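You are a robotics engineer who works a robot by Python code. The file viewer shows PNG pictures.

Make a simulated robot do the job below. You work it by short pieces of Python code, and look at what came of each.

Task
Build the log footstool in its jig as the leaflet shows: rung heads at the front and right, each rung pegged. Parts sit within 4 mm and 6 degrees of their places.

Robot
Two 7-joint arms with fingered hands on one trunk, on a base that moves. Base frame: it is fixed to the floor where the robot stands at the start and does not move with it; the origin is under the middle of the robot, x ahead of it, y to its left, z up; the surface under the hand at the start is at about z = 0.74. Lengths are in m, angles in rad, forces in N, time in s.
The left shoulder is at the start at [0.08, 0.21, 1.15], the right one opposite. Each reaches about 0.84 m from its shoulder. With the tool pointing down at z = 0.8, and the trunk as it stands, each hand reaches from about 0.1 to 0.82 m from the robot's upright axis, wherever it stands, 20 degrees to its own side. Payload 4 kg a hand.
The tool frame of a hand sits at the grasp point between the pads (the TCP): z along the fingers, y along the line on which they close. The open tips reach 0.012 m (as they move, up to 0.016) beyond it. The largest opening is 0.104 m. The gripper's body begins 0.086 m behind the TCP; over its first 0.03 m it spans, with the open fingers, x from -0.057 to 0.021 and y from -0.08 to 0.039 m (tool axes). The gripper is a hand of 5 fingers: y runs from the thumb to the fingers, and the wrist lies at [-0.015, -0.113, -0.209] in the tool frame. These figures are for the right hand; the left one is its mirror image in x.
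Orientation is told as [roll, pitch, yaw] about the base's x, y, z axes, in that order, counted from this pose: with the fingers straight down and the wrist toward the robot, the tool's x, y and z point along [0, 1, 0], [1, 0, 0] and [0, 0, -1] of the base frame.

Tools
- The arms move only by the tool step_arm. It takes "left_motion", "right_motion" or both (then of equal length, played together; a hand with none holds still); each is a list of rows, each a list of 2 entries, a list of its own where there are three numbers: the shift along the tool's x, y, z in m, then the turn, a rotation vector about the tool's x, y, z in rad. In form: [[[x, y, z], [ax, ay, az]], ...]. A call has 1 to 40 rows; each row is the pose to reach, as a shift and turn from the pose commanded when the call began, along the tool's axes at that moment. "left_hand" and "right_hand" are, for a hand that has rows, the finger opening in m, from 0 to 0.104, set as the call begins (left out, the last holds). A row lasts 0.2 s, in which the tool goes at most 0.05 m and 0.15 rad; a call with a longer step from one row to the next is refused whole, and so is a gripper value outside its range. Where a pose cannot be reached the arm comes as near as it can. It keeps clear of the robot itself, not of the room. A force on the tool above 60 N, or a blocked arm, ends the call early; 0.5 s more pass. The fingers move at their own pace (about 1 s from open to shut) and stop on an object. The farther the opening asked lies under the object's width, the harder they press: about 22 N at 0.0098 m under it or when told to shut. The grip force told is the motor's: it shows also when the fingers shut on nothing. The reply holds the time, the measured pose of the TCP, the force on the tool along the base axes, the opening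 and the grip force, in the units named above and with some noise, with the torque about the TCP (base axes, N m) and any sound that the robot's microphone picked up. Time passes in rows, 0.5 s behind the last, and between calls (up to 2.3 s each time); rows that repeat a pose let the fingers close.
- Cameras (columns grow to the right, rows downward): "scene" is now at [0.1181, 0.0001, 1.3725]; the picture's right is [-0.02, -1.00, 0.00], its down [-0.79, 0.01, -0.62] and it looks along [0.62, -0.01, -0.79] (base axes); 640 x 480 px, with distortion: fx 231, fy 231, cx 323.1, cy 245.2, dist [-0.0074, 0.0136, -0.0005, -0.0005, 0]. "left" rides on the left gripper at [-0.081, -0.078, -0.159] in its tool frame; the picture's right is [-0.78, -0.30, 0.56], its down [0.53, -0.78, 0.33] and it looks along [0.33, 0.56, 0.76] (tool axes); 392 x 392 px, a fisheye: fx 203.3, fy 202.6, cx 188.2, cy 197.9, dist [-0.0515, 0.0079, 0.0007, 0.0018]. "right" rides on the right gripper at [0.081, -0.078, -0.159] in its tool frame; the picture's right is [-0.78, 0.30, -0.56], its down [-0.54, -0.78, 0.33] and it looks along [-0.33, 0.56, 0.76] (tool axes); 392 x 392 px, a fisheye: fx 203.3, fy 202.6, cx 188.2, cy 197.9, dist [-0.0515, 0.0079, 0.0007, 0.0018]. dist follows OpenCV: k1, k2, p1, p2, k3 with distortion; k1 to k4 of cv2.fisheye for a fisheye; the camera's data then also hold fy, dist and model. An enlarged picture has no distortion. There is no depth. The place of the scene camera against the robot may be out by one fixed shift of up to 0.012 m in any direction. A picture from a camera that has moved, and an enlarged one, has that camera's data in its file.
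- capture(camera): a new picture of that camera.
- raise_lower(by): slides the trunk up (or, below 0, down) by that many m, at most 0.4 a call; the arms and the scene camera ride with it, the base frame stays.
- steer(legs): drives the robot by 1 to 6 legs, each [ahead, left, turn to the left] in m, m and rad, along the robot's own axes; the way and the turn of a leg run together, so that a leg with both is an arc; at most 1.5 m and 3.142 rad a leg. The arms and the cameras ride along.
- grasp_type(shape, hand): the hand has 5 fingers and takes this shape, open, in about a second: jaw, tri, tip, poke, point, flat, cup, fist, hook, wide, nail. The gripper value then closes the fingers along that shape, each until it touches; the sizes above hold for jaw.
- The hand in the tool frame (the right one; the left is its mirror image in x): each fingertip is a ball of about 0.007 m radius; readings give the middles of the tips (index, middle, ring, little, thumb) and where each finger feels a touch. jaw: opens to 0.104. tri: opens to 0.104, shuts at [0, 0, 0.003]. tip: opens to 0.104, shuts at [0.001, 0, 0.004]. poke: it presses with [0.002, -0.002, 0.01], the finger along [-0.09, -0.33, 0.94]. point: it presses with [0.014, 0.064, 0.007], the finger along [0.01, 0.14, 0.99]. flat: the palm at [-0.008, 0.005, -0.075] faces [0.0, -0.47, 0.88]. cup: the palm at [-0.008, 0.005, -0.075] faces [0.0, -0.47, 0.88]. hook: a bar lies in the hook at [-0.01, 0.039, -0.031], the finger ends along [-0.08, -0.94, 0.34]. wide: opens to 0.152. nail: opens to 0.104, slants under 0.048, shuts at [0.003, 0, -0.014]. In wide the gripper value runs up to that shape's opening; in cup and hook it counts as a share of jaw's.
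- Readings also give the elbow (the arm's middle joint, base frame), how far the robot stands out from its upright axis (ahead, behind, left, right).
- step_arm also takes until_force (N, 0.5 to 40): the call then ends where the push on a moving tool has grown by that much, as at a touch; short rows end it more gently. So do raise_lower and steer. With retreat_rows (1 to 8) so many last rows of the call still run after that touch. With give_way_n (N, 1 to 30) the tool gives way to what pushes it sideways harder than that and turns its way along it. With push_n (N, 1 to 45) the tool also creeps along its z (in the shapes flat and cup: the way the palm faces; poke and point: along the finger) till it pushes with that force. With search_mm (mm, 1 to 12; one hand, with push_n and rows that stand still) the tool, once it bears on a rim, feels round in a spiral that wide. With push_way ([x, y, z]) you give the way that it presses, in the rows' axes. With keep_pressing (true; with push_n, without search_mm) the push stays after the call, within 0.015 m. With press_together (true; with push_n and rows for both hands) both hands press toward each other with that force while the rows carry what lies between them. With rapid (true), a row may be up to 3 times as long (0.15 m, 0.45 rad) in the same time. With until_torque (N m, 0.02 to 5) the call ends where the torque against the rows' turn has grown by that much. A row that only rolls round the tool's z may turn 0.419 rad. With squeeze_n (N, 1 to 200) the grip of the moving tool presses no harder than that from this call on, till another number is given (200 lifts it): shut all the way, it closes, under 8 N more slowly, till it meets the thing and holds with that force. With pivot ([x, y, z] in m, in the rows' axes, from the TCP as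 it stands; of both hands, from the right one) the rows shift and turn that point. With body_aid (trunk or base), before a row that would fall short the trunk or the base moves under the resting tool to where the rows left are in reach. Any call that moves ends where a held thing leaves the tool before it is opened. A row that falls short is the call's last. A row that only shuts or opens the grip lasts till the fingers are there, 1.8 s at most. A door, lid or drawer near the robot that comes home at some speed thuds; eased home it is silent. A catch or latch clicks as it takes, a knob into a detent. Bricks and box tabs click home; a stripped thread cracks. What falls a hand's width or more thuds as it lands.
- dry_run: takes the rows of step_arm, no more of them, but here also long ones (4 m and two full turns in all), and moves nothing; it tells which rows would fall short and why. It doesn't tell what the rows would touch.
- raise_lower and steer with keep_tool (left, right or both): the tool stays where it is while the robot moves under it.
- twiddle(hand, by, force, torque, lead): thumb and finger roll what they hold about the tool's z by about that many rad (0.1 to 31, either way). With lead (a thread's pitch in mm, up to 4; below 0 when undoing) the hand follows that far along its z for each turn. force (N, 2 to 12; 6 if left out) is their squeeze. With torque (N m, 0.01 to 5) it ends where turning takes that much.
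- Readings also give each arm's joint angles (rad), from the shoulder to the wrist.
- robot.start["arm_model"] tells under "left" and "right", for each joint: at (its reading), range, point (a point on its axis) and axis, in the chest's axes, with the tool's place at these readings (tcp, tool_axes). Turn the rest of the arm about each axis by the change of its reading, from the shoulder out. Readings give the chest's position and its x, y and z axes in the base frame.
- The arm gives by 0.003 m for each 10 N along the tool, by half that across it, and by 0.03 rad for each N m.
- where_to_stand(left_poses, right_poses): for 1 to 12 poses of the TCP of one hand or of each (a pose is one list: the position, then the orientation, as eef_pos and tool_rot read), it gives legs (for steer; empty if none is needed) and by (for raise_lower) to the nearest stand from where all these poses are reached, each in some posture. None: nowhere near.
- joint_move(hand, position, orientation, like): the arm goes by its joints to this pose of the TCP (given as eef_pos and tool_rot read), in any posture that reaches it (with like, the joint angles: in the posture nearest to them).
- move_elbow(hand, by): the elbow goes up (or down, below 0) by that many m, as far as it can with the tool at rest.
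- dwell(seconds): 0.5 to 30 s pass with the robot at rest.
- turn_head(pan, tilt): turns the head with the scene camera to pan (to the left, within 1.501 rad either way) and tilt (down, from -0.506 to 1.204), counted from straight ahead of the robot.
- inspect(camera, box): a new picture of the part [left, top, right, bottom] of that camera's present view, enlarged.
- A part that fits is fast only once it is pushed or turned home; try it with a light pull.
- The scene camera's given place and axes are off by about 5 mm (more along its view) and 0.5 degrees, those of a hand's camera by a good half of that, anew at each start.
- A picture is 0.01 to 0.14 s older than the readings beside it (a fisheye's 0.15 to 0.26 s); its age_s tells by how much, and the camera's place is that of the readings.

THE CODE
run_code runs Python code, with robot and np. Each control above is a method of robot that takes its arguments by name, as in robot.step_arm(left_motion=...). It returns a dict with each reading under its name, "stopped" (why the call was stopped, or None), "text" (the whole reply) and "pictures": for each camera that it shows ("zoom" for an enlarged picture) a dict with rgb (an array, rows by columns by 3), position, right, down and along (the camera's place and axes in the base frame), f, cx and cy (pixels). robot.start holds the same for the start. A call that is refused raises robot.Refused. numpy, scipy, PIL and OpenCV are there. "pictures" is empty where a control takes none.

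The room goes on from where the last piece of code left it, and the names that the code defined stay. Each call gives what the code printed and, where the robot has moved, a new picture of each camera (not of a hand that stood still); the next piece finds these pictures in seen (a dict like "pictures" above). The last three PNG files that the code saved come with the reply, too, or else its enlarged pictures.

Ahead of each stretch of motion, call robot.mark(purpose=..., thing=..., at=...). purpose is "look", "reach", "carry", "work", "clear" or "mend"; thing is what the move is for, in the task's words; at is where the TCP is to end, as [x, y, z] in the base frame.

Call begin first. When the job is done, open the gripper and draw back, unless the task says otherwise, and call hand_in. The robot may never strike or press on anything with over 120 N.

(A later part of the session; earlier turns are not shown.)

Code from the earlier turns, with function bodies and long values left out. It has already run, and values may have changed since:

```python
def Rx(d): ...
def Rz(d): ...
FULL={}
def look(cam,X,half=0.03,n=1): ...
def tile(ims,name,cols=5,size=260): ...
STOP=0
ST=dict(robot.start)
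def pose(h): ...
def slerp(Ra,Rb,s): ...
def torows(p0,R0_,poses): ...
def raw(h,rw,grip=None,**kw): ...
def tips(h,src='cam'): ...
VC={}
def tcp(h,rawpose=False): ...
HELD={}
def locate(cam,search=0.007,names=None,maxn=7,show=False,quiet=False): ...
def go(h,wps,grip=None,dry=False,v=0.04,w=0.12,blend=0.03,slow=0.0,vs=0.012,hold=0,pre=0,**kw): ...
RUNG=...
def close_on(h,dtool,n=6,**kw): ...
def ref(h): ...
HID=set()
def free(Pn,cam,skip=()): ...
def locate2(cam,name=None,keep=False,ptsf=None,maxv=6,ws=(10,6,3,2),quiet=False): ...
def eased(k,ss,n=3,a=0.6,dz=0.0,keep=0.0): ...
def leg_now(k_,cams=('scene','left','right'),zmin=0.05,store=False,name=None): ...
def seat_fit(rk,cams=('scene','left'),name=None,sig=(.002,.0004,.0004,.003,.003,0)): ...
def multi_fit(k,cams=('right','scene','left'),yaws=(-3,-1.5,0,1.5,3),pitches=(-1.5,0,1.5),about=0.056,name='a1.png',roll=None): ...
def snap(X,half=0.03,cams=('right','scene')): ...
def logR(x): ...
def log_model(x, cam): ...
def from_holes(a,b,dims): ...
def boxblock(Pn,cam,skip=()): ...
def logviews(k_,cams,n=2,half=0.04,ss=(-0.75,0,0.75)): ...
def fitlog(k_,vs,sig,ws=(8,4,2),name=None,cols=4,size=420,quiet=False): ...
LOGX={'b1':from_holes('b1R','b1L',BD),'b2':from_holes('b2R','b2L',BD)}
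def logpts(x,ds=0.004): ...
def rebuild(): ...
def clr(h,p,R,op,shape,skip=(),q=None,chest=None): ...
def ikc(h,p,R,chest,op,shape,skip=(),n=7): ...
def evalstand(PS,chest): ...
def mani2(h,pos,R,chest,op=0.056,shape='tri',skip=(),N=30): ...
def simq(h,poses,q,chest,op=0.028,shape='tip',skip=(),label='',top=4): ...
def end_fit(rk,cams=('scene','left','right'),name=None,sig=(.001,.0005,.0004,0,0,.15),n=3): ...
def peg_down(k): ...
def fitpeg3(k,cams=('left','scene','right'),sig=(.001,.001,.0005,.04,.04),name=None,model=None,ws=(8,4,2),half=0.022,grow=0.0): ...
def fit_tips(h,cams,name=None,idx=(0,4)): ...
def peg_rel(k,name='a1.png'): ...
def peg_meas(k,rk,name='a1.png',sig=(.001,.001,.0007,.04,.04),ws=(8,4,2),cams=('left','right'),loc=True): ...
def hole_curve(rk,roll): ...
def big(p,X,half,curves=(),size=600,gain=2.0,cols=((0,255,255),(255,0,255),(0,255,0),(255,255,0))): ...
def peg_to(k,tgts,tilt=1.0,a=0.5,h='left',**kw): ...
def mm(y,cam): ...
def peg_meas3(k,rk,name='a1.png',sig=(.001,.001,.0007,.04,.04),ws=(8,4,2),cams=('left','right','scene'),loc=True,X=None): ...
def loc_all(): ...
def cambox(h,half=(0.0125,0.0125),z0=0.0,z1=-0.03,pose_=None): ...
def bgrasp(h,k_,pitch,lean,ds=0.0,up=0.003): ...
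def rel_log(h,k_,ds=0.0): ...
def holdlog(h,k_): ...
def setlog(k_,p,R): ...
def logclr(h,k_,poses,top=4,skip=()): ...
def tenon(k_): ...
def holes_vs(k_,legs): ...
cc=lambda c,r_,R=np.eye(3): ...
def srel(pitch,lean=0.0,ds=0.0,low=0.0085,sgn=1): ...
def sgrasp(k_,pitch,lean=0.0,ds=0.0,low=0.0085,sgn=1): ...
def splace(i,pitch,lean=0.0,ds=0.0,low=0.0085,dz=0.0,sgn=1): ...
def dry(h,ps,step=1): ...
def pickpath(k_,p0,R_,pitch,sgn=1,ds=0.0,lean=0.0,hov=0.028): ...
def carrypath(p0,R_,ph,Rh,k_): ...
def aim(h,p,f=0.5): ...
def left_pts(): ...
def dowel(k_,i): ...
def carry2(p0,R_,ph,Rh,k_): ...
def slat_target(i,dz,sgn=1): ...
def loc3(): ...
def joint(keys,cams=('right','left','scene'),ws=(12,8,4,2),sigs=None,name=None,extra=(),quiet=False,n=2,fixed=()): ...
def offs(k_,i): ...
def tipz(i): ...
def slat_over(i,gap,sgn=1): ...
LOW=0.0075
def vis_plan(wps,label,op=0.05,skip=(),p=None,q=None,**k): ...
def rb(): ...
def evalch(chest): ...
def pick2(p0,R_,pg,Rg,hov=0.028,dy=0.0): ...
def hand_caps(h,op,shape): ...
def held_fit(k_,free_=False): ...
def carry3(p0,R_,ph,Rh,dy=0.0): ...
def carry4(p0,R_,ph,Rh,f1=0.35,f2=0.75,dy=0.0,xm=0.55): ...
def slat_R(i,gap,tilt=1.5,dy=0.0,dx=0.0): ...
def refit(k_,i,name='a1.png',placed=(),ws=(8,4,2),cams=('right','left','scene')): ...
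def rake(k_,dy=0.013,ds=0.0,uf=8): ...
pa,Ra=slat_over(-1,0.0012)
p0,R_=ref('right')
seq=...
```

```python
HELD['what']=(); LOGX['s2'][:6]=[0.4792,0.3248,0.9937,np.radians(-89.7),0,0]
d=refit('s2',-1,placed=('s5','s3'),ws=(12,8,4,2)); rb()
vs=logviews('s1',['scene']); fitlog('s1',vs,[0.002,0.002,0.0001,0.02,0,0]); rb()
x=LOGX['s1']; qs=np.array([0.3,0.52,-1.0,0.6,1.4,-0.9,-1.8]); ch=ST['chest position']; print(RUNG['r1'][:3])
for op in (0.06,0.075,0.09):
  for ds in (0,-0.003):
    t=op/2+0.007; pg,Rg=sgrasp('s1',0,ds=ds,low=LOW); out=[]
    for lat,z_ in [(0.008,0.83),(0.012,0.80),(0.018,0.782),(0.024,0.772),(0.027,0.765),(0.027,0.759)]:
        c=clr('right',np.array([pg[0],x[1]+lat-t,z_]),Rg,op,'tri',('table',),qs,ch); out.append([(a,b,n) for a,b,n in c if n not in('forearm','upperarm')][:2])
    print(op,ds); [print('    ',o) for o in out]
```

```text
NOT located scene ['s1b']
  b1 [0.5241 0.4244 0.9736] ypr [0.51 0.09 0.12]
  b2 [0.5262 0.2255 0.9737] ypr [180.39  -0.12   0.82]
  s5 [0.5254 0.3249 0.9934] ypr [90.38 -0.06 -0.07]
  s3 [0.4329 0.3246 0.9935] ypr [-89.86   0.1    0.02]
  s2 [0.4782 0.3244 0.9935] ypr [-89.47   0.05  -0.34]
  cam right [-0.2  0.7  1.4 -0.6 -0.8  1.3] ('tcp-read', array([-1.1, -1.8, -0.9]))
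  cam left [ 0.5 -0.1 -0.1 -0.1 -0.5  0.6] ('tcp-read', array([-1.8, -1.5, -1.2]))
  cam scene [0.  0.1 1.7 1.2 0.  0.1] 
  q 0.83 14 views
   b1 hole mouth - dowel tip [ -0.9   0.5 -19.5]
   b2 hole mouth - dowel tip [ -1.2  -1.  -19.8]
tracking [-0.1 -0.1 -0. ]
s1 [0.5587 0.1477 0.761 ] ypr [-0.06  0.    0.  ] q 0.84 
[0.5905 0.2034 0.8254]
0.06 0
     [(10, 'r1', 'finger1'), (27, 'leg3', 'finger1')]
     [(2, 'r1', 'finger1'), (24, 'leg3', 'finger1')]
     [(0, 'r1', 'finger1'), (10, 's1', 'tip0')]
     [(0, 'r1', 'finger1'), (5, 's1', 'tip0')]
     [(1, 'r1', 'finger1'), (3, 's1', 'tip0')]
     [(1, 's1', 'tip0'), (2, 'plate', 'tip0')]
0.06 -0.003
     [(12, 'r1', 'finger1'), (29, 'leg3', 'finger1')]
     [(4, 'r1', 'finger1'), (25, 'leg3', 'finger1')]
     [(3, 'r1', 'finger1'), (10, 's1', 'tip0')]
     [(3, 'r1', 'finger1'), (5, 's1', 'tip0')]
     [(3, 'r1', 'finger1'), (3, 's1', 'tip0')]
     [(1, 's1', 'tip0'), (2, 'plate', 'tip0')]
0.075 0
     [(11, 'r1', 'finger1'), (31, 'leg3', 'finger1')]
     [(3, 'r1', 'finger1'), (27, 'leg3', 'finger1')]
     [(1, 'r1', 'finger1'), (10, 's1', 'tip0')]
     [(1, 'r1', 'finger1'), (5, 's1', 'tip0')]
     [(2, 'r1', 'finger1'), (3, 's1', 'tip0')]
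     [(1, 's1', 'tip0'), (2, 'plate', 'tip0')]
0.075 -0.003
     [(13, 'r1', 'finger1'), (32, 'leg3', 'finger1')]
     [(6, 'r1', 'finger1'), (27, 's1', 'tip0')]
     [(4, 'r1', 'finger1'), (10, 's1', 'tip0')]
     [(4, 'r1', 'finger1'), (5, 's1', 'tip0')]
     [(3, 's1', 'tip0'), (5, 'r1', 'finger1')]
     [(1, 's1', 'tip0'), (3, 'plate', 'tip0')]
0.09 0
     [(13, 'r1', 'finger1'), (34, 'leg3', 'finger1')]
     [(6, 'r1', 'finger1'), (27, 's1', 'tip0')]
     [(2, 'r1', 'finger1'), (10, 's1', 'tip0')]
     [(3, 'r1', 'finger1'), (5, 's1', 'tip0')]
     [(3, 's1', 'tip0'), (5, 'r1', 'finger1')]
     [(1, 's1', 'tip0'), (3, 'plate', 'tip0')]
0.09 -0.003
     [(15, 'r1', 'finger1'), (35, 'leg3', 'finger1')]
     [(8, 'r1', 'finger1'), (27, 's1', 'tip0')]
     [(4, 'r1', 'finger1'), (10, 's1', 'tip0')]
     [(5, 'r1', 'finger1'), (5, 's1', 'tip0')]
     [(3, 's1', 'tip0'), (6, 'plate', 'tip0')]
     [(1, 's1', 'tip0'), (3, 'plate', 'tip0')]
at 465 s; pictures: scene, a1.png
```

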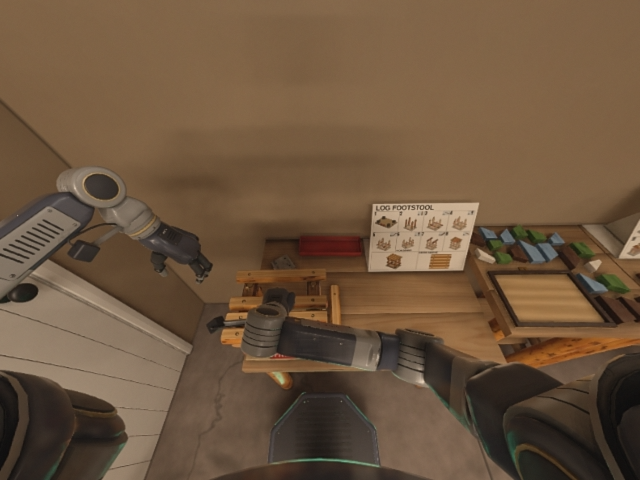

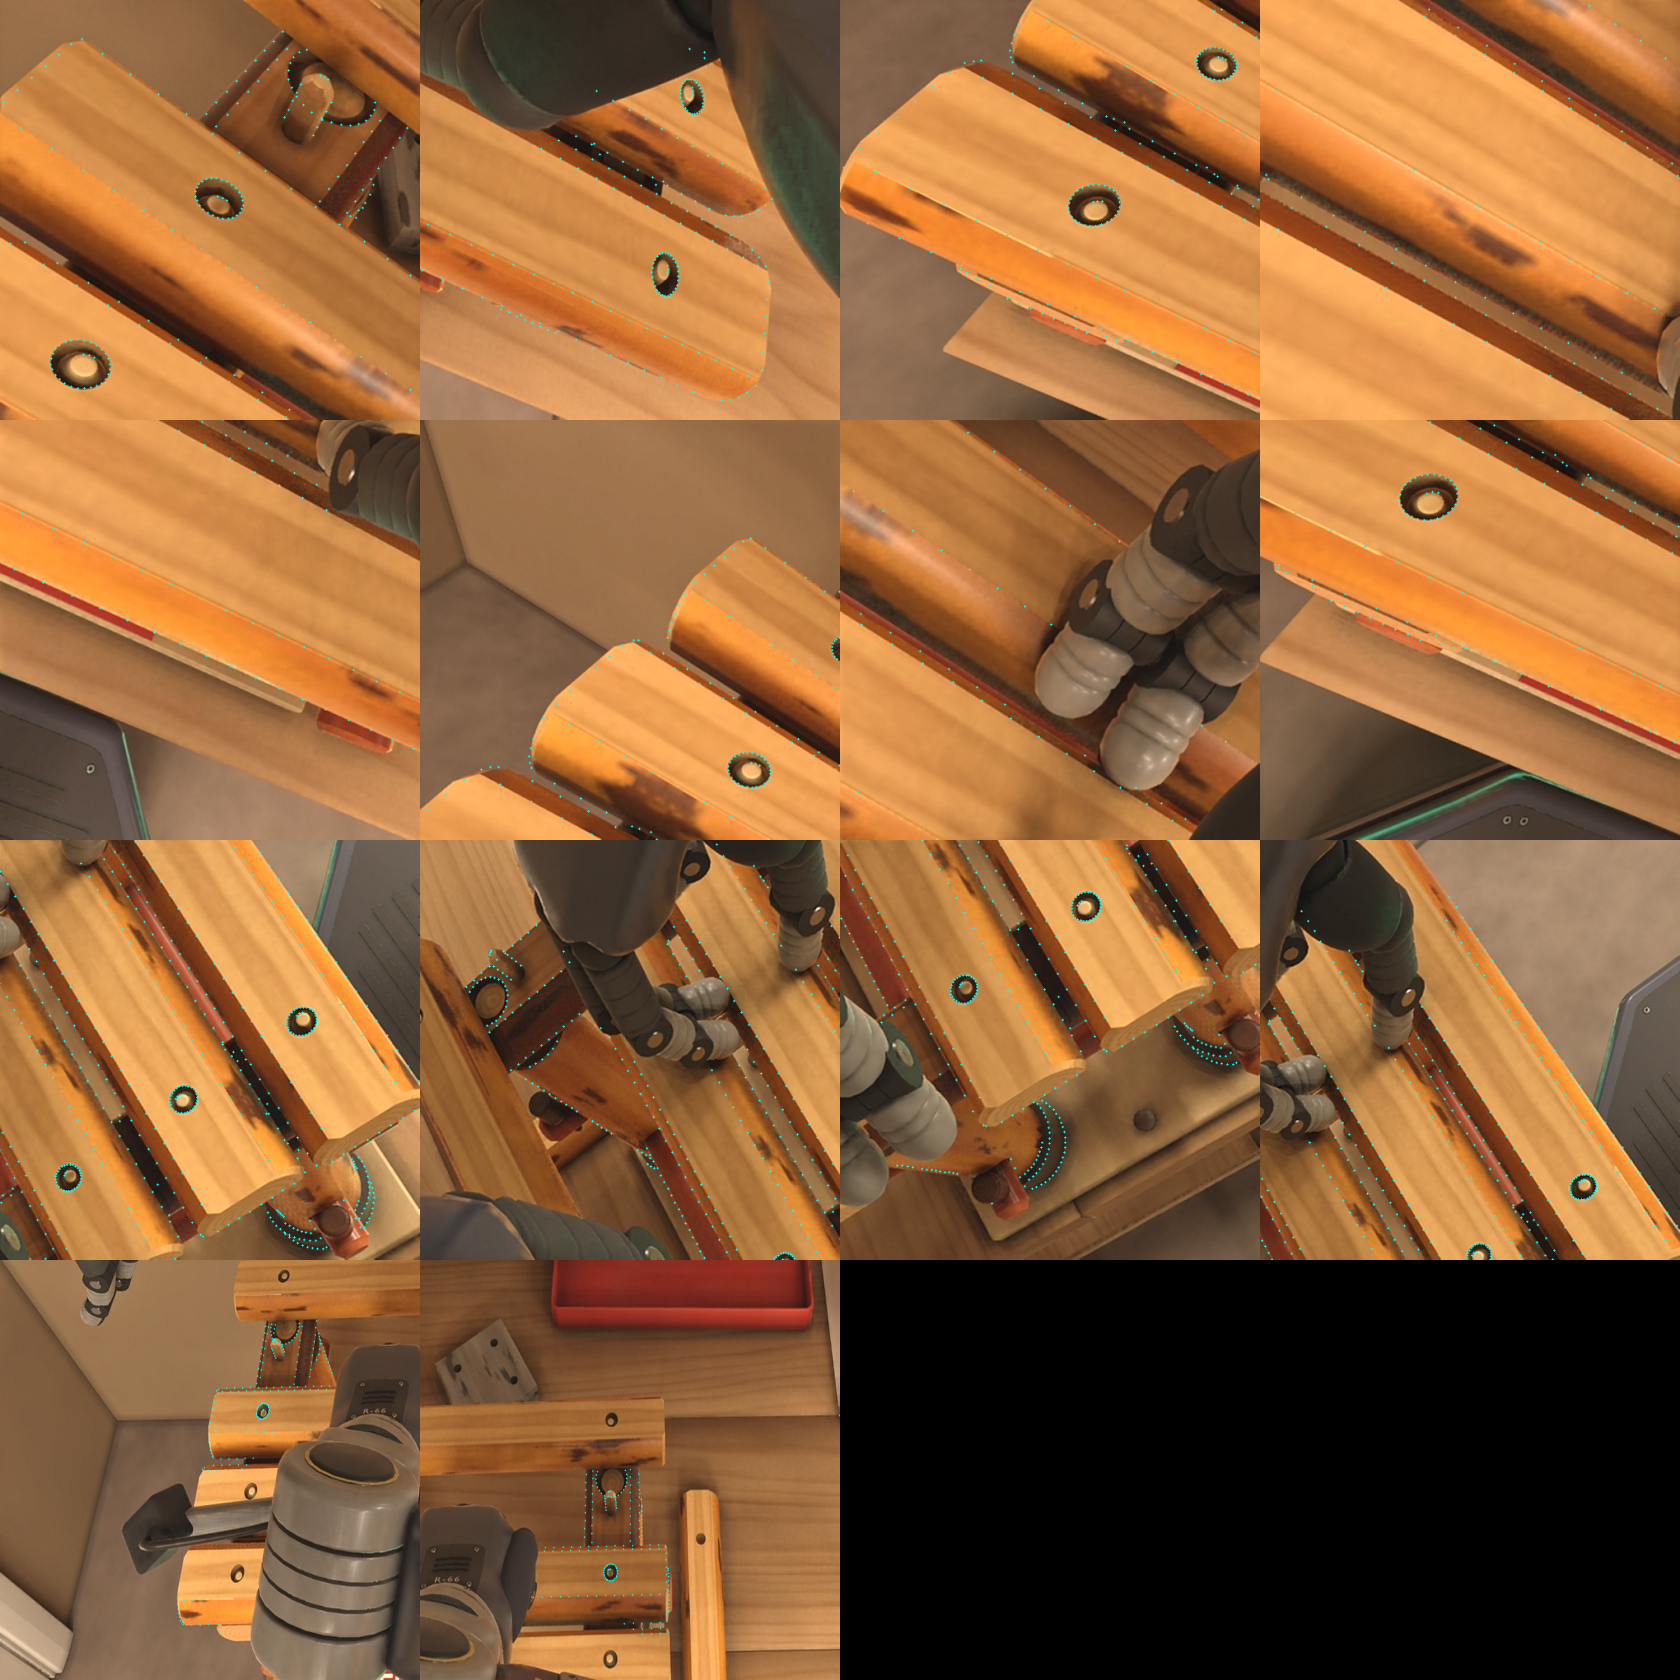

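```python
p0,R_=ref('right'); robot.mark(purpose='clear',thing='fourth slat',at=[float(a) for a in p0+[0,0,0.025]])
OPW=0.085; tW=OPW/2+0.007; x=LOGX['s1']; pg,Rg=sgrasp('s1',0,ds=-0.006,low=LOW)
ph=np.array([pg[0],x[1]+0.010-tW,0.792])
wps=[(p0+[0,-0.01,0.045],R_),(np.array([0.53,0.17,1.042]),slerp(R_,Rg,0.15)),(np.array([0.56,0.06,1.0]),slerp(R_,Rg,0.6)),(ph+[0,-0.02,0.10],Rg),(ph+[0,-0.006,0.04],Rg),(ph,Rg)]
ps,qq=vis_plan(wps,'s1',OPW,p=(p0+[0,0,0.025],R_),v=0.04,blend=0.025); ok=dry('right',ps); print(ok)
if ok==['every row is in reach']:
    r=go('right',[(p0+[0,0,0.025],R_)],grip=0.034,v=0.015)
    if r['stopped'] is None:
        robot.mark(purpose='reach',thing='fifth slat',at=[float(pg[0]),float(x[1]+0.027-tW),0.753])
        r=go('right',wps,grip=OPW,v=0.04,blend=0.025,hold=2); print(r['stopped'])
        locate('scene',quiet=True); VC[('right',STOP)]=np.zeros(6); locate2('right',ws=(12,8,4,2))
        vs=logviews('s1',['right']); fitlog('s1',vs,[0.003,0.003,0.001,0.02,0.002,0.002],ws=(14,8,4,2),name='a1.png'); d=rel_log('right','s1'); print('tracking',((tcp('right')[0]-ref('right')[0])*1000).round(1),ST['right_fingertips'])
        p,R=tcp('right'); ims=[]
        for cam in ('right','scene'):
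            c=p+R@[0.0,0.05,-0.02]; v=look(cam,c,0.035,n=3); caps=[c_ for c_ in hand_caps('right',ST['right_gripper_width'],'tri') if c_[0] in('tip0','finger0','tip1','finger1')]
            ims.append(big(v,c,0.045,[np.array([p+R@a for c_ in caps for a in np.linspace(c_[1],c_[2],12)])],size=800,gain=1.5))
        tile(ims,'a2.png',2,800)
```

```text
s1 21 rows err 0.0001 margin 0.27 q [ 0.55  0.47 -1.12  0.82  1.22 -1.03 -1.67] el [ 0.31 -0.09  1.12] [(9, 'r1', 'finger1', 20), (20, 's1', 'tip0', 20), (28, 's5', 'tip1', 0), (30, 's3', 'thumbtip', 0), (33, 'leg3', 'finger1', 20)]
['every row is in reach']
t 466.0 stopped: None
right tcp [0.4772 0.3263 1.0259] [1.7 0.8 1.7] read [0.4782, 0.3263, 1.0252] F [1.3, -0.2, 1.0] M [0.01, 0.01, 0.0] w 0.0337 gf 0.0 
   q [-0.288, 0.543, -1.112, 1.634, -0.131, -1.717, 1.337] el [0.3566, 0.0155, 1.1359] chest [0.1303, 0.2035, 1.3959]
  > right joints allow a turn about the tool's z of: [0.524, -4.189]
t 471.3 stopped: None
right tcp [0.5532 0.1054 0.7925] [ 0.2  0.2 89.7] read [0.5537, 0.1075, 0.7921] F [0.2, 0.6, 0.4] M [-0.02, 0.02, 0.01] w 0.0844 gf 0.0 
   q [0.574, 0.464, -1.133, 0.831, 1.215, -1.021, -1.656] el [0.3055, -0.0893, 1.1269] chest [0.1309, 0.2019, 1.3968]
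  > right joints allow a turn about the tool's z of: [1.745, -0.873]
None
  located2 right 320 pts 6 views q 0.6 [ 0.8  1.1 -0.2] [-3.6  1.7 -0.1] ('tcp', array([0.5537, 0.1059, 0.7919]), 'minus read', array([ 0. , -1.6, -0.2]))
s1 [0.5598 0.1475 0.7613] ypr [-0.2  -0.38 -1.69] q 0.81 
tips (along,left,up from the axis) mm [[-13.6, 6.8, 42.0], [2.9, 6.5, 41.6], [-5.6, -93.2, 40.6]] gap [15.1 14.7 74.3] over the table [39.  38.7 40.6]
tracking [ 1.  -0.7  0.2] [[0.0079, 0.0492, 0.0044], [-0.0086, 0.0489, 0.0046], [-0.0251, -0.0073, -0.0555], [-0.036, -0.0074, -0.0622], [-0.0003, -0.0508, 0.0034]]
at 471 s; pictures: scene, right, a1.png, a2.png
```

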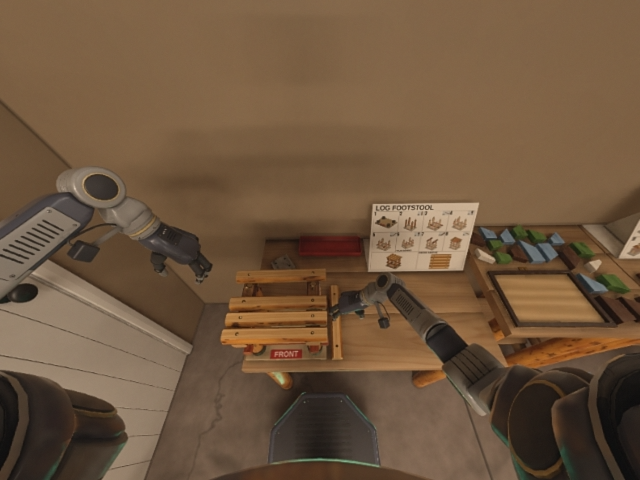

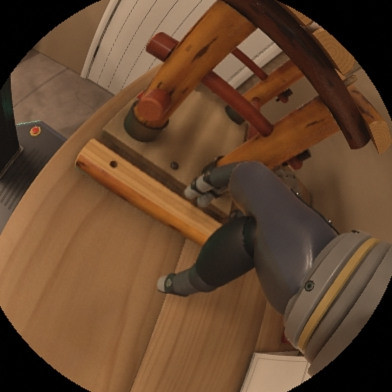

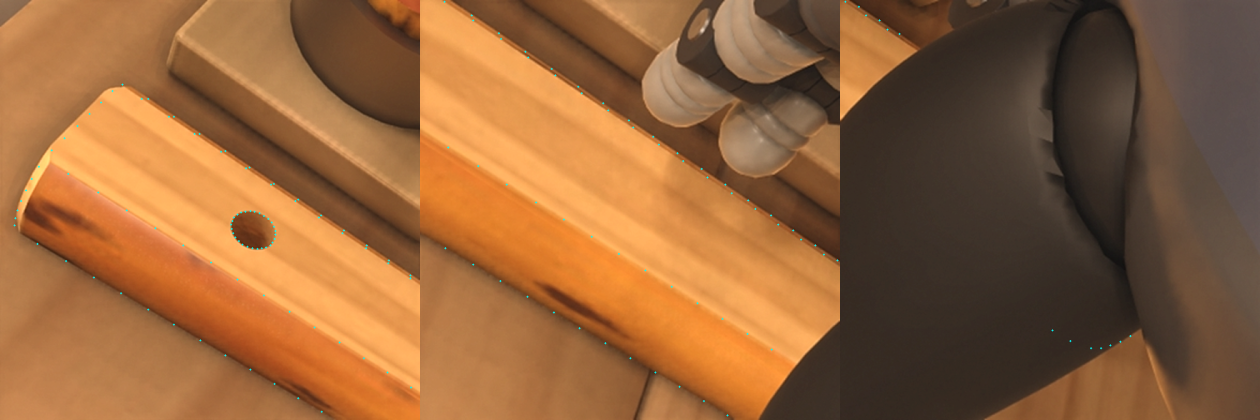

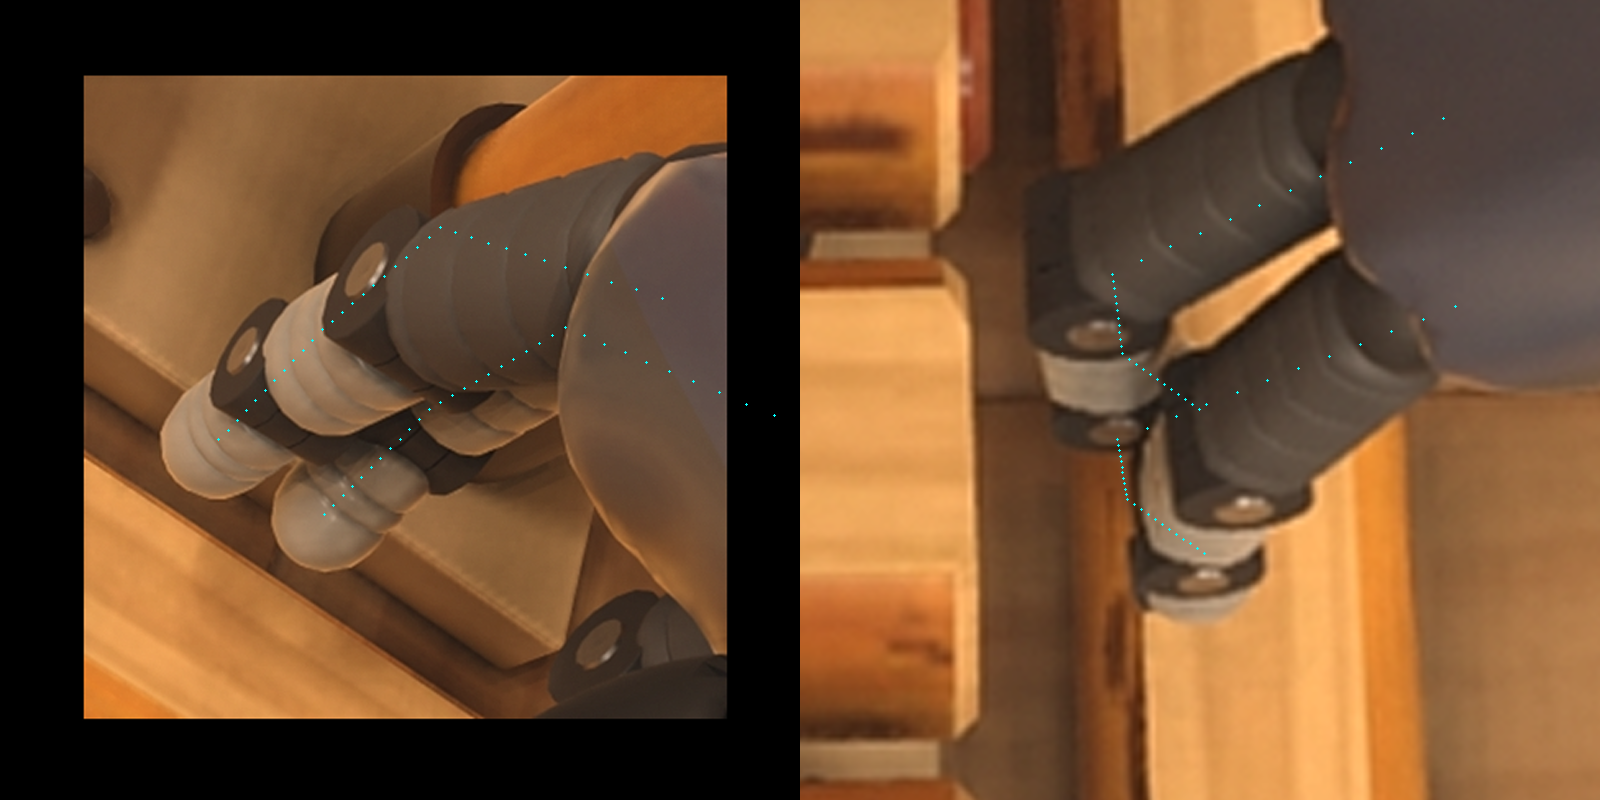

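```python
LOGX['s1'][4:6]=0; LOGX['s1'][2]=0.761; rb(); x=LOGX['s1']; pg,Rg=sgrasp('s1',0,ds=-0.007,low=LOW); qs=np.array(ST['right_joint angles']); ch=ST['chest position']
wps=[(np.array([pg[0],x[1]+lat-tW,z_]),Rg) for lat,z_ in [(0.015,0.780),(0.0225,0.771),(0.0265,0.764),(0.0265,0.760)]]
for p_,_ in wps: print(clr('right',p_,Rg,OPW,'tri',('table',),qs,ch)[:3])
pf=np.array([x[0],x[1]+0.0265-tW-0.004,pg[2]])
for op_,p_ in [(0.07,wps[-1][0]),(0.048,wps[-1][0]),(0.048,pf+[0,0,0.005]),(0.048,pf),(0.034,pf),(0.034,pf+[0,-0.01,0.03])]: print(op_,clr('right',p_,Rg,op_,'tri',('table','s1'),qs,ch)[:2])
r=go('right',wps,v=0.008,blend=0.004,hold=1,until_force=3)
VC[('right',STOP)]=np.zeros(6); locate2('right',ws=(12,8,4,2)); vs=logviews('s1',['right']); fitlog('s1',vs,[0.003,0.003,0.001,0.02,0.002,0.002],ws=(14,8,4,2),name='a1.png'); d=rel_log('right','s1')
```

```text
[(8, 'r1', 'finger1'), (8, 's1', 'tip0'), (24, 'plate', 'tip0')]
[(3, 's1', 'tip0'), (8, 'r1', 'finger1'), (13, 'plate', 'tip0')]
[(2, 's1', 'tip0'), (6, 'plate', 'tip0'), (9, 'r1', 'finger1')]
[(1, 's1', 'tip0'), (4, 'plate', 'tip0'), (11, 'r1', 'finger1')]
0.07 [(9, 'plate', 'tip0'), (12, 'r1', 'finger1')]
0.048 [(14, 'r1', 'finger1'), (15, 'plate', 'finger1')]
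0.048 [(14, 'r1', 'finger1'), (17, 'plate', 'finger1')]
0.048 [(15, 'plate', 'finger1'), (16, 'r1', 'finger1')]
0.034 [(18, 'r1', 'finger1'), (20, 'plate', 'finger1')]
0.034 [(15, 'r1', 'finger1'), (41, 'leg3', 'finger1')]
t 473.2 stopped: None
right tcp [0.5513 0.124  0.7626] [-0.2 -0.2 89.7] read [0.5513, 0.1253, 0.7609] F [0.8, 0.0, 0.2] M [-0.01, 0.01, -0.02] w 0.0844 gf 0.1 
   q [0.412, 0.48, -1.07, 0.661, 1.318, -0.922, -1.752] el [0.3234, -0.0744, 1.1259] chest [0.1311, 0.2021, 1.3968]
  > right joints allow a turn about the tool's z of: [1.047, -0.524]
  located2 right 405 pts 6 views q 0.56 [0.7 1.5 3.6] [-6.8  1.   2.6] ('tcp', array([0.5516, 0.1247, 0.7656]), 'minus read', array([ 0.3, -0.6,  4.7]))
s1 [0.5599 0.1479 0.7617] ypr [ 0.18  0.17 -2.11] q 0.8 
tips (along,left,up from the axis) mm [[-15.9, 26.0, 16.0], [0.6, 25.6, 15.9], [-8.4, -74.0, 13.7]] gap [ 3.2  2.8 47.8] over the table [12.8 12.7 14.2]
at 473 s; pictures: scene, right, a1.png
```

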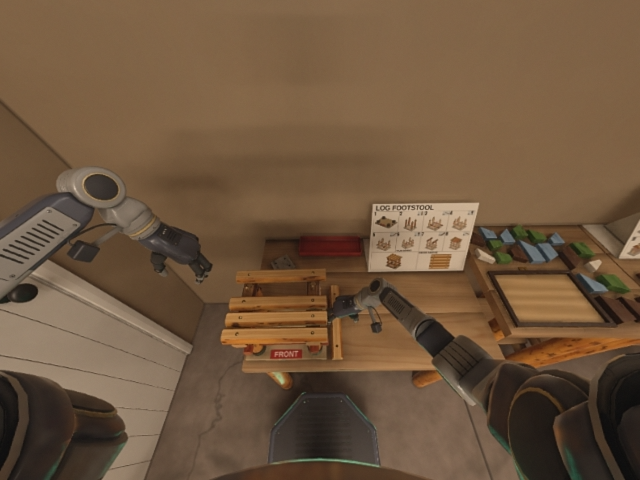

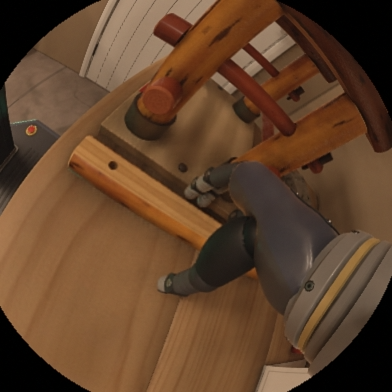

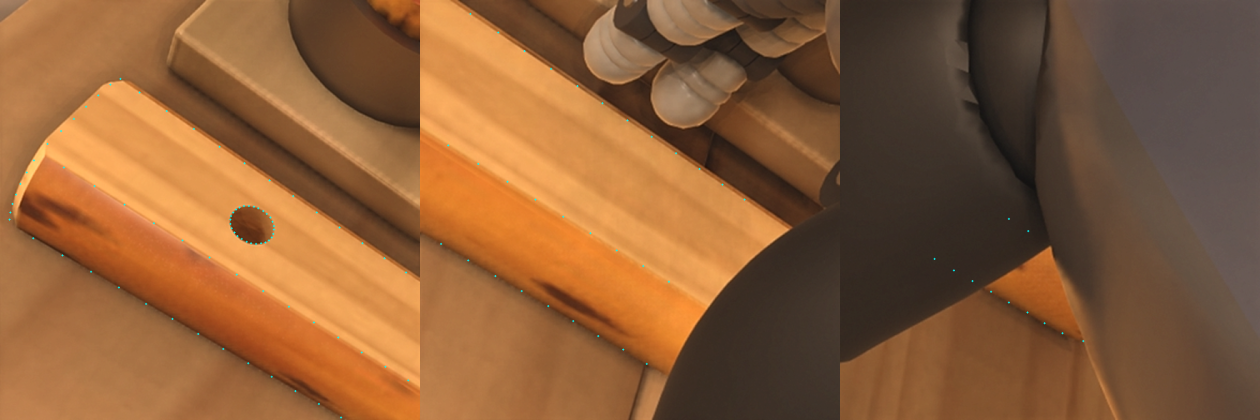

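```python
VC[('right',STOP)]=np.zeros(6); FULL.pop('right',None); LOGX['s1'][4:6]=0; LOGX['s1'][2]=0.761
vs=logviews('s1',['right']); fitlog('s1',vs,[0.003,0.003,0.0005,0.02,0.001,0.001],ws=(14,8,4,2)); d=rel_log('right','s1'); print(tcp('right')[0],ref('right')[0],pose('right')[0])
p0,R_=ref('right'); pc=tcp('right')[0]; x=LOGX['s1']; x[4:6]=0; pg,Rg=sgrasp('s1',0,low=LOW)
zf=pg[2]-0.0008; wps=[(np.array([pg[0]-0.001,pc[1]-0.002,p0[2]-0.002]),Rg),(np.array([pg[0],pc[1]-0.010,zf+0.003]),Rg),(np.array([pg[0],pc[1]-0.012,zf]),Rg)]
for p_,_ in wps: print(p_,clr('right',p_,Rg,OPW,'tri',('table','s1'),qs,ch)[:2])
r=go('right',wps,v=0.006,blend=0.003,hold=1,until_force=8); HID.update(['s1f','s1b'])
VC[('right',STOP)]=np.zeros(6); FULL.pop('right',None); LOGX['s1'][1]=tips('right')[:2,1].mean()-0.026
vs=logviews('s1',['right']); fitlog('s1',vs,[0.003,0.003,0.001,0.03,0.002,0.002],ws=(16,10,6,3,2),name='a1.png'); d=rel_log('right','s1')
```

```text
s1 [0.5596 0.1472 0.7591] ypr [-0.    0.01 -1.71] q 0.82 
tips (along,left,up from the axis) mm [[-15.9, 26.1, 15.9], [0.6, 25.7, 15.7], [-8.3, -73.9, 13.6]] gap [ 3.2  2.7 47.7] over the table [10.2 10.  10.9]
[0.5513 0.124  0.7626] [0.5531 0.1249 0.7622] [0.5513 0.1253 0.7609]
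[0.5587 0.122  0.7602] [(6, 'plate', 'tip0'), (8, 'r1', 'finger1')]
[0.5597 0.114  0.7533] [(9, 'plate', 'finger0'), (16, 'r1', 'finger1')]
[0.5597 0.112  0.7503] [(9, 'plate', 'finger0'), (19, 'r1', 'finger1')]
t 474.3 stopped: None
right tcp [0.5583 0.1126 0.7522] [-0.4 -0.6 89.7] read [0.559, 0.1144, 0.751] F [-0.8, 2.1, 3.4] M [0.2, -0.02, 0.0] w 0.0852 gf 0.1 
   q [0.351, 0.515, -1.016, 0.536, 1.4, -0.918, -1.862] el [0.3341, -0.0702, 1.1317] chest [0.1304, 0.2022, 1.3969]
  > right_touch: [[0.0083, 0.0432, 0.0042], [-0.0101, 0.052, 0.0117], -, -, -]
  > right joints allow a turn about the tool's z of: [1.047, -0.349]
s1 [0.5607 0.1354 0.7616] ypr [ 0.56 -0.07 -1.05] q 0.76 
tips (along,left,up from the axis) mm [[-10.0, 27.5, 3.5], [7.1, 27.6, 4.8], [-3.1, -73.2, 1.2]] gap [ 0.3  0.7 45.9] over the table [0.5 1.8 0.1]
at 474 s; pictures: scene, right, a1.png
```

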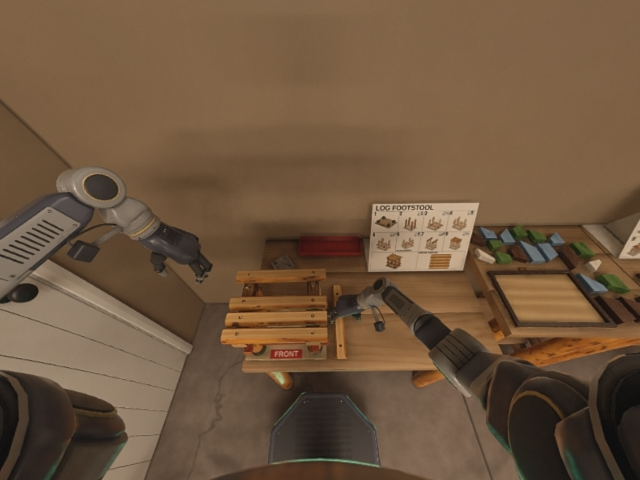

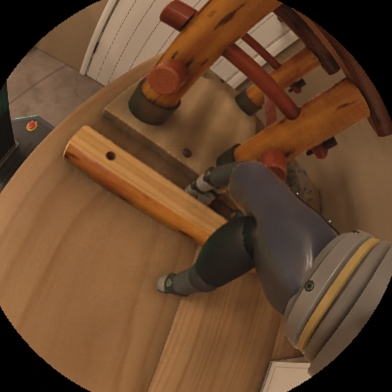

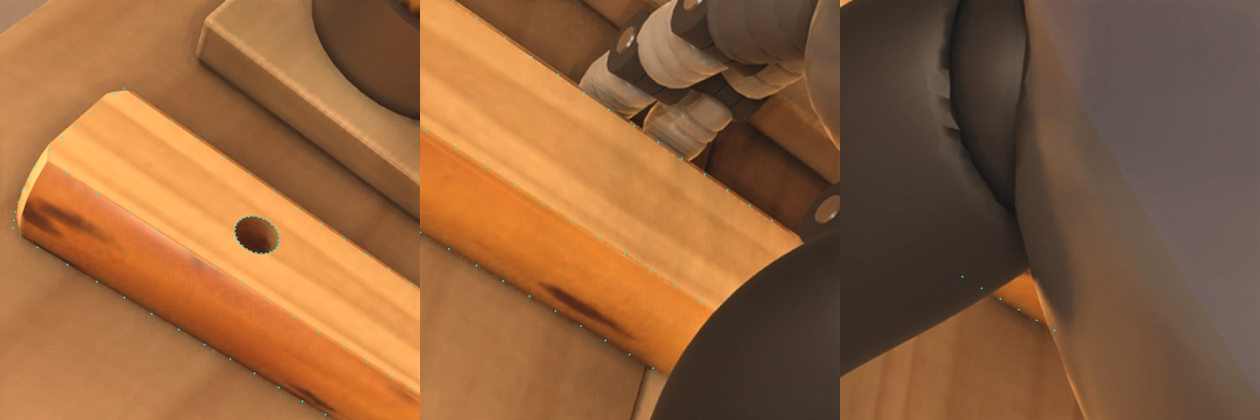

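```python
p0,R_=ref('right'); r=close_on('right',R_.T@np.array([0.0012,0,0]),n=7,squeeze_n=18); LOGX['s1'][3:6]=0; d=held_fit('s1'); print(ST['right_fingertips'])
```

```text
t 476.2 stopped: None
right tcp [0.5613 0.1119 0.7532] [ 0.  -0.1 89.9] read [0.5631, 0.1137, 0.7509] F [-1.8, -1.5, 7.7] M [-0.05, -0.01, 0.04] w 0.0697 gf 1.2 
   q [0.332, 0.529, -1.012, 0.518, 1.401, -0.92, -1.855] el [0.3389, -0.0691, 1.1344] chest [0.1287, 0.2025, 1.398]
  > right_touch: [-, [-0.0112, 0.0433, 0.0107], -, -, [0.0041, -0.0404, 0.0109]]
  > right joints allow a turn about the tool's z of: [1.047, -0.349]
s1 [0.5587 0.1203 0.755 ] ypr [-1.09 -0.02  7.35] q 0.3 
tips (along,left,up from the axis) mm [[-6.3, 40.3, 5.0], [11.3, 35.1, 6.9], [3.8, -45.8, 17.0]] gap [13.2  8.4 21.5] over the table [1.2 2.5 2.1]
[[0.0082, 0.0498, 0.0039], [-0.0093, 0.0441, 0.0026], [-0.0251, -0.0073, -0.0555], [-0.036, -0.0074, -0.0622], [-0.0004, -0.0373, 0.0028]]
at 476 s; pictures: scene, right, a1.png
```

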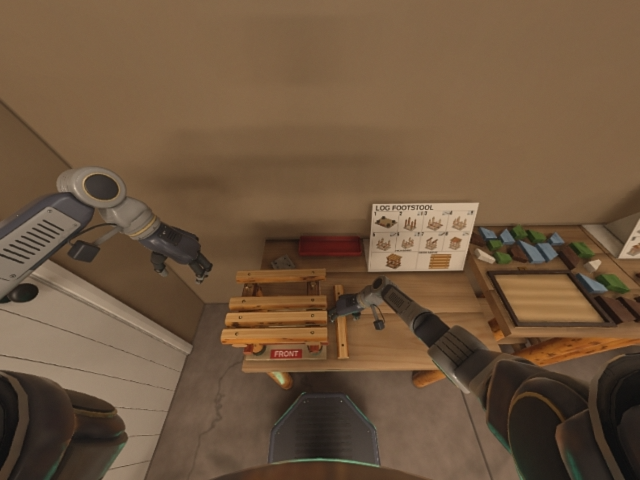

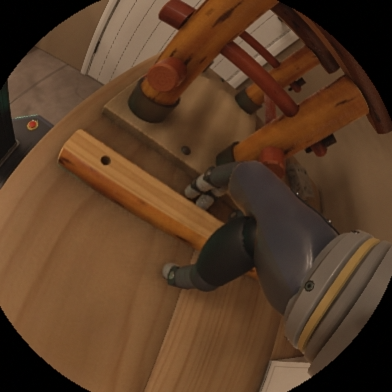

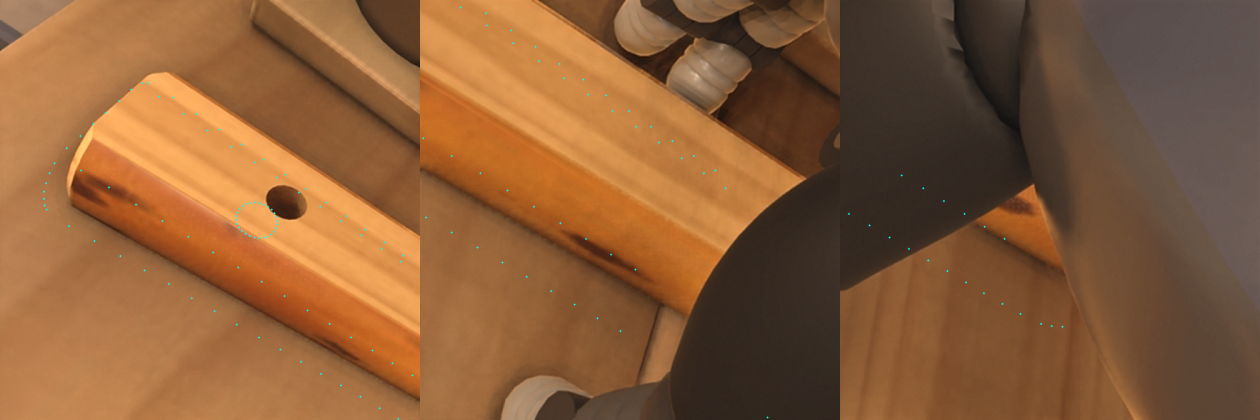

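```python
LOGX['s1'][:6]=[0.5607,0.1305,0.7615,0,0,0]; vs=logviews('s1',['right']); fitlog('s1',vs,[0.003,0.003,0.001,0.03,0.001,0.001],ws=(20,12,6,3,2)); d=rel_log('right','s1')
p0,R_=ref('right'); print(tcp('right')[0]-p0)
robot.mark(purpose='mend',thing='fifth slat',at=[float(a) for a in p0+[0,0.008,0.002]])
r=raw('right',torows(p0,R_,[(p0+[0,0.003,0.004],R_),(p0+[0,0.006,0.005],R_),(p0+[0,0.008,0.005],R_),(p0+[0,0.008,0.005],R_)]),0.048)
VC[('right',STOP)]=np.zeros(6); FULL.pop('right',None); LOGX['s1'][4:6]=0; LOGX['s1'][1]=tips('right')[:2,1].mean()-0.027
vs=logviews('s1',['right']); fitlog('s1',vs,[0.003,0.003,0.001,0.03,0.001,0.001],ws=(20,12,6,3,2),name='a1.png'); d=rel_log('right','s1'); print(ST['right_fingertips'],tcp('right')[0]-ref('right')[0])
```

```text
s1 [0.5622 0.1286 0.7623] ypr [ 0.98  0.   -1.48] q 0.82 
tips (along,left,up from the axis) mm [[-8.5, 33.6, 3.7], [8.9, 27.6, 4.8], [-1.5, -53.6, 2.3]] gap [ 6.4  0.6 26.3] over the table [1.2 2.5 2.1]
[0.0023 0.0004 0.0026]
t 477.6 stopped: None
right tcp [0.5608 0.1207 0.7545] [ 0.1 -0.1 89.9] read [0.5609, 0.1221, 0.7526] F [-0.7, -0.1, 0.2] M [0.02, 0.01, 0.0] w 0.0449 gf 1.1 
   q [0.328, 0.52, -1.018, 0.546, 1.386, -0.913, -1.822] el [0.3359, -0.0679, 1.1289] chest [0.1312, 0.2025, 1.3966]
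  > right_touch: [-, [-0.0081, 0.0251, 0.0049], -, -, -]
  > right joints allow a turn about the tool's z of: [1.047, -0.349]
s1 [0.5617 0.1264 0.7612] ypr [-1.95  0.01 -1.39] q 0.82 
tips (along,left,up from the axis) mm [[-11.0, 31.1, 5.8], [7.6, 25.9, 5.5], [-0.1, -28.8, 6.3]] gap [ 4.2 -0.9  2.1] over the table [2.3 2.1 4.2]
[[0.0092, 0.037, 0.0041], [-0.0093, 0.0312, 0.0042], [-0.0247, -0.0063, -0.0619], [-0.0367, -0.0066, -0.0676], [0.0002, -0.0232, 0.0021]] [ 0.      0.0008 -0.0008]
at 478 s; pictures: scene, right, a1.png
```

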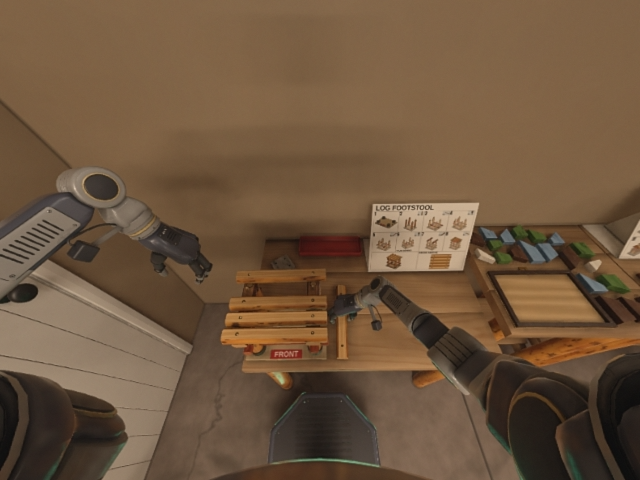

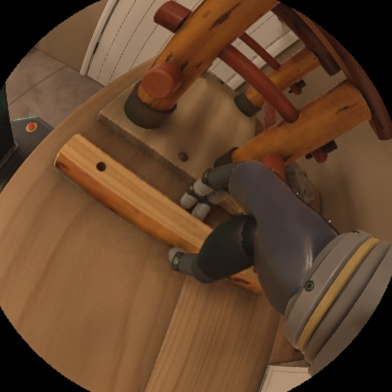

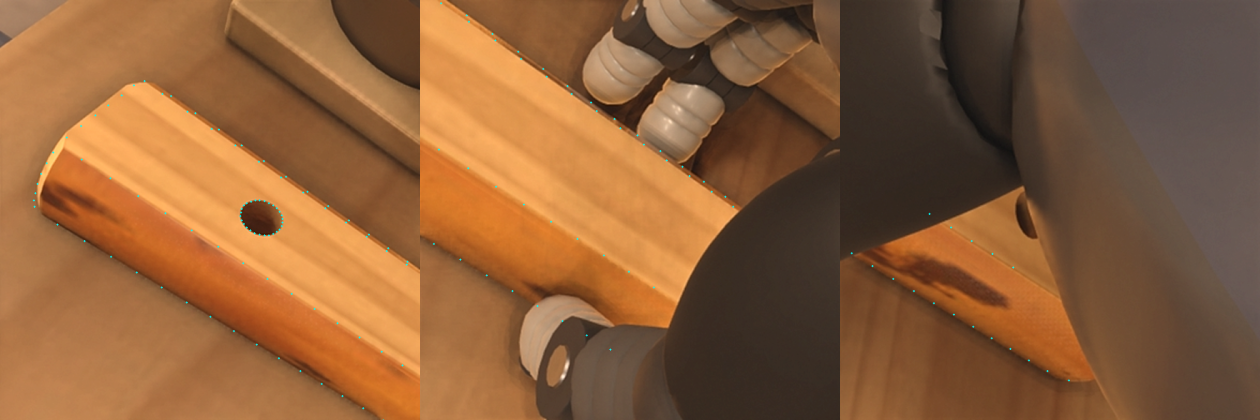

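```python
p0,R_=ref('right'); sh=np.array([0.0012,0.0025,0])
r=raw('right',torows(p0,R_,[(p0+sh*0.6,R_),(p0+sh,R_),(p0+sh+[0,0,-0.002],R_),(p0+sh+[0,0,-0.0035],R_),(p0+sh+[0,0,-0.0035],R_)]),0.053)
VC[('right',STOP)]=np.zeros(6); FULL.pop('right',None); LOGX['s1'][4:6]=0
vs=logviews('s1',['right']); fitlog('s1',vs,[0.003,0.003,0.001,0.03,0.001,0.001],ws=(16,10,6,3,2),name='a1.png'); d=rel_log('right','s1'); print(ST['right_fingertips'],tcp('right')[0]-ref('right')[0],r.get('right_mean force'))
```

```text
t 478.9 stopped: None
right tcp [0.5598 0.1232 0.7535] [ 0.1 -0.4 89.7] read [0.5616, 0.1242, 0.7523] F [0.8, -0.5, 3.3] M [0.06, 0.02, -0.03] w 0.0523 gf 0.0 
   q [0.309, 0.524, -1.007, 0.529, 1.4, -0.906, -1.834] el [0.3363, -0.0638, 1.1317] chest [0.1308, 0.2024, 1.3966]
  > right_touch: [[0.0131, 0.0354, 0.0122], [-0.0126, 0.0319, 0.0122], -, -, [0.0034, -0.0382, 0.0119]]
  > right joints allow a turn about the tool's z of: [1.047, -0.349]
s1 [0.56   0.1254 0.7618] ypr [-2.05  0.09 -1.15] q 0.84 
tips (along,left,up from the axis) mm [[-10.1, 30.6, 3.6], [8.6, 31.5, 4.8], [0.9, -35.7, 3.0]] gap [3.4 4.5 8.5] over the table [0.8 2.  1.6]
[[0.0089, 0.0328, 0.0047], [-0.0098, 0.0332, 0.0035], [-0.0256, -0.0068, -0.0568], [-0.036, -0.0092, -0.0614], [0.0, -0.0338, 0.0035]] [-0.0005  0.0003  0.0024] None
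at 479 s; pictures: scene, right, a1.png
```

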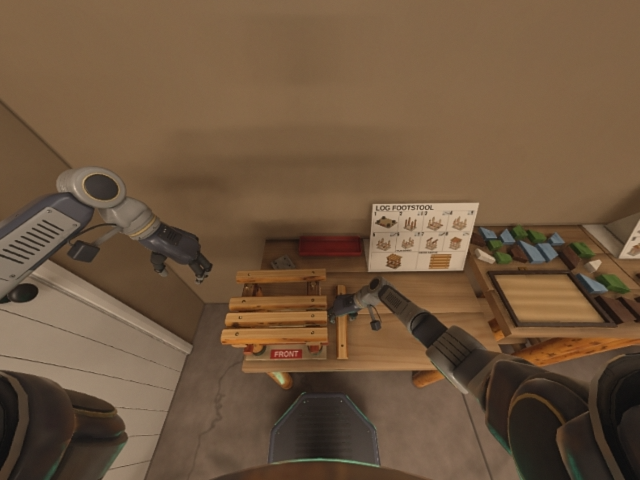

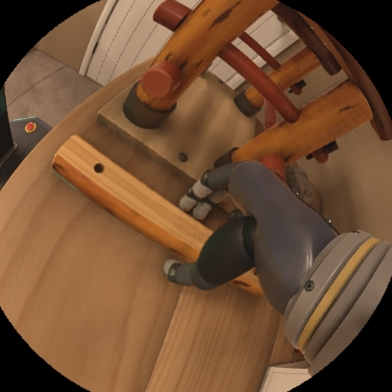

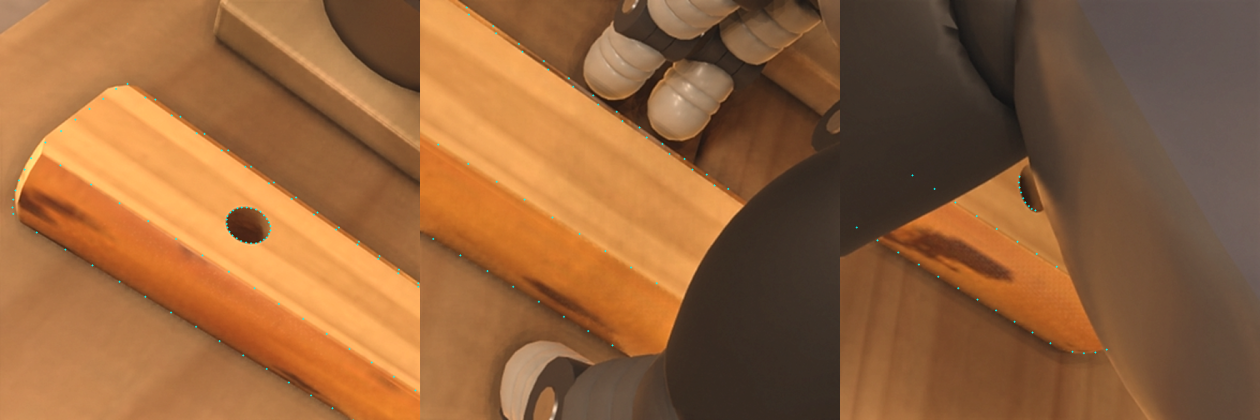

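```python
p0,R_=ref('right'); r=close_on('right',R_.T@np.array([0.0003,0.0012,0.0007]),n=6,squeeze_n=18); LOGX['s1'][3:6]=[np.radians(-1),0,0]; d=held_fit('s1'); print(ST['right_fingertips'])
```

```text
t 480.6 stopped: None
right tcp [0.5587 0.1241 0.7518] [ 0.1 -0.  89.9] read [0.5597, 0.1252, 0.7507] F [-1.2, 1.7, 2.5] M [-0.06, -0.03, 0.0] w 0.0353 gf 18.1 
   q [0.307, 0.522, -1.011, 0.534, 1.393, -0.904, -1.824] el [0.34, -0.0697, 1.1325] chest [0.131, 0.2023, 1.397]
  > right_touch: [[0.0077, 0.0185, 0.0037], [-0.0091, 0.0194, 0.0034], -, -, [-0.0006, -0.0209, 0.0045]]
  > right joints allow a turn about the tool's z of: [1.047, -0.349]
s1 [0.56   0.123  0.7604] ypr [-2.01  0.   -1.1 ] q 0.83 
tips (along,left,up from the axis) mm [[-10.3, 24.6, 4.1], [7.1, 24.4, 4.4], [-0.2, -25.0, 5.2]] gap [-2.5 -2.6 -1.9] over the table [0.  0.3 2.1]
[[0.0082, 0.0235, 0.0036], [-0.0092, 0.0228, 0.0033], [-0.0251, -0.0065, -0.0604], [-0.0364, -0.0083, -0.0663], [-0.0003, -0.0263, 0.0015]]
at 481 s; pictures: scene, right, a1.png
```

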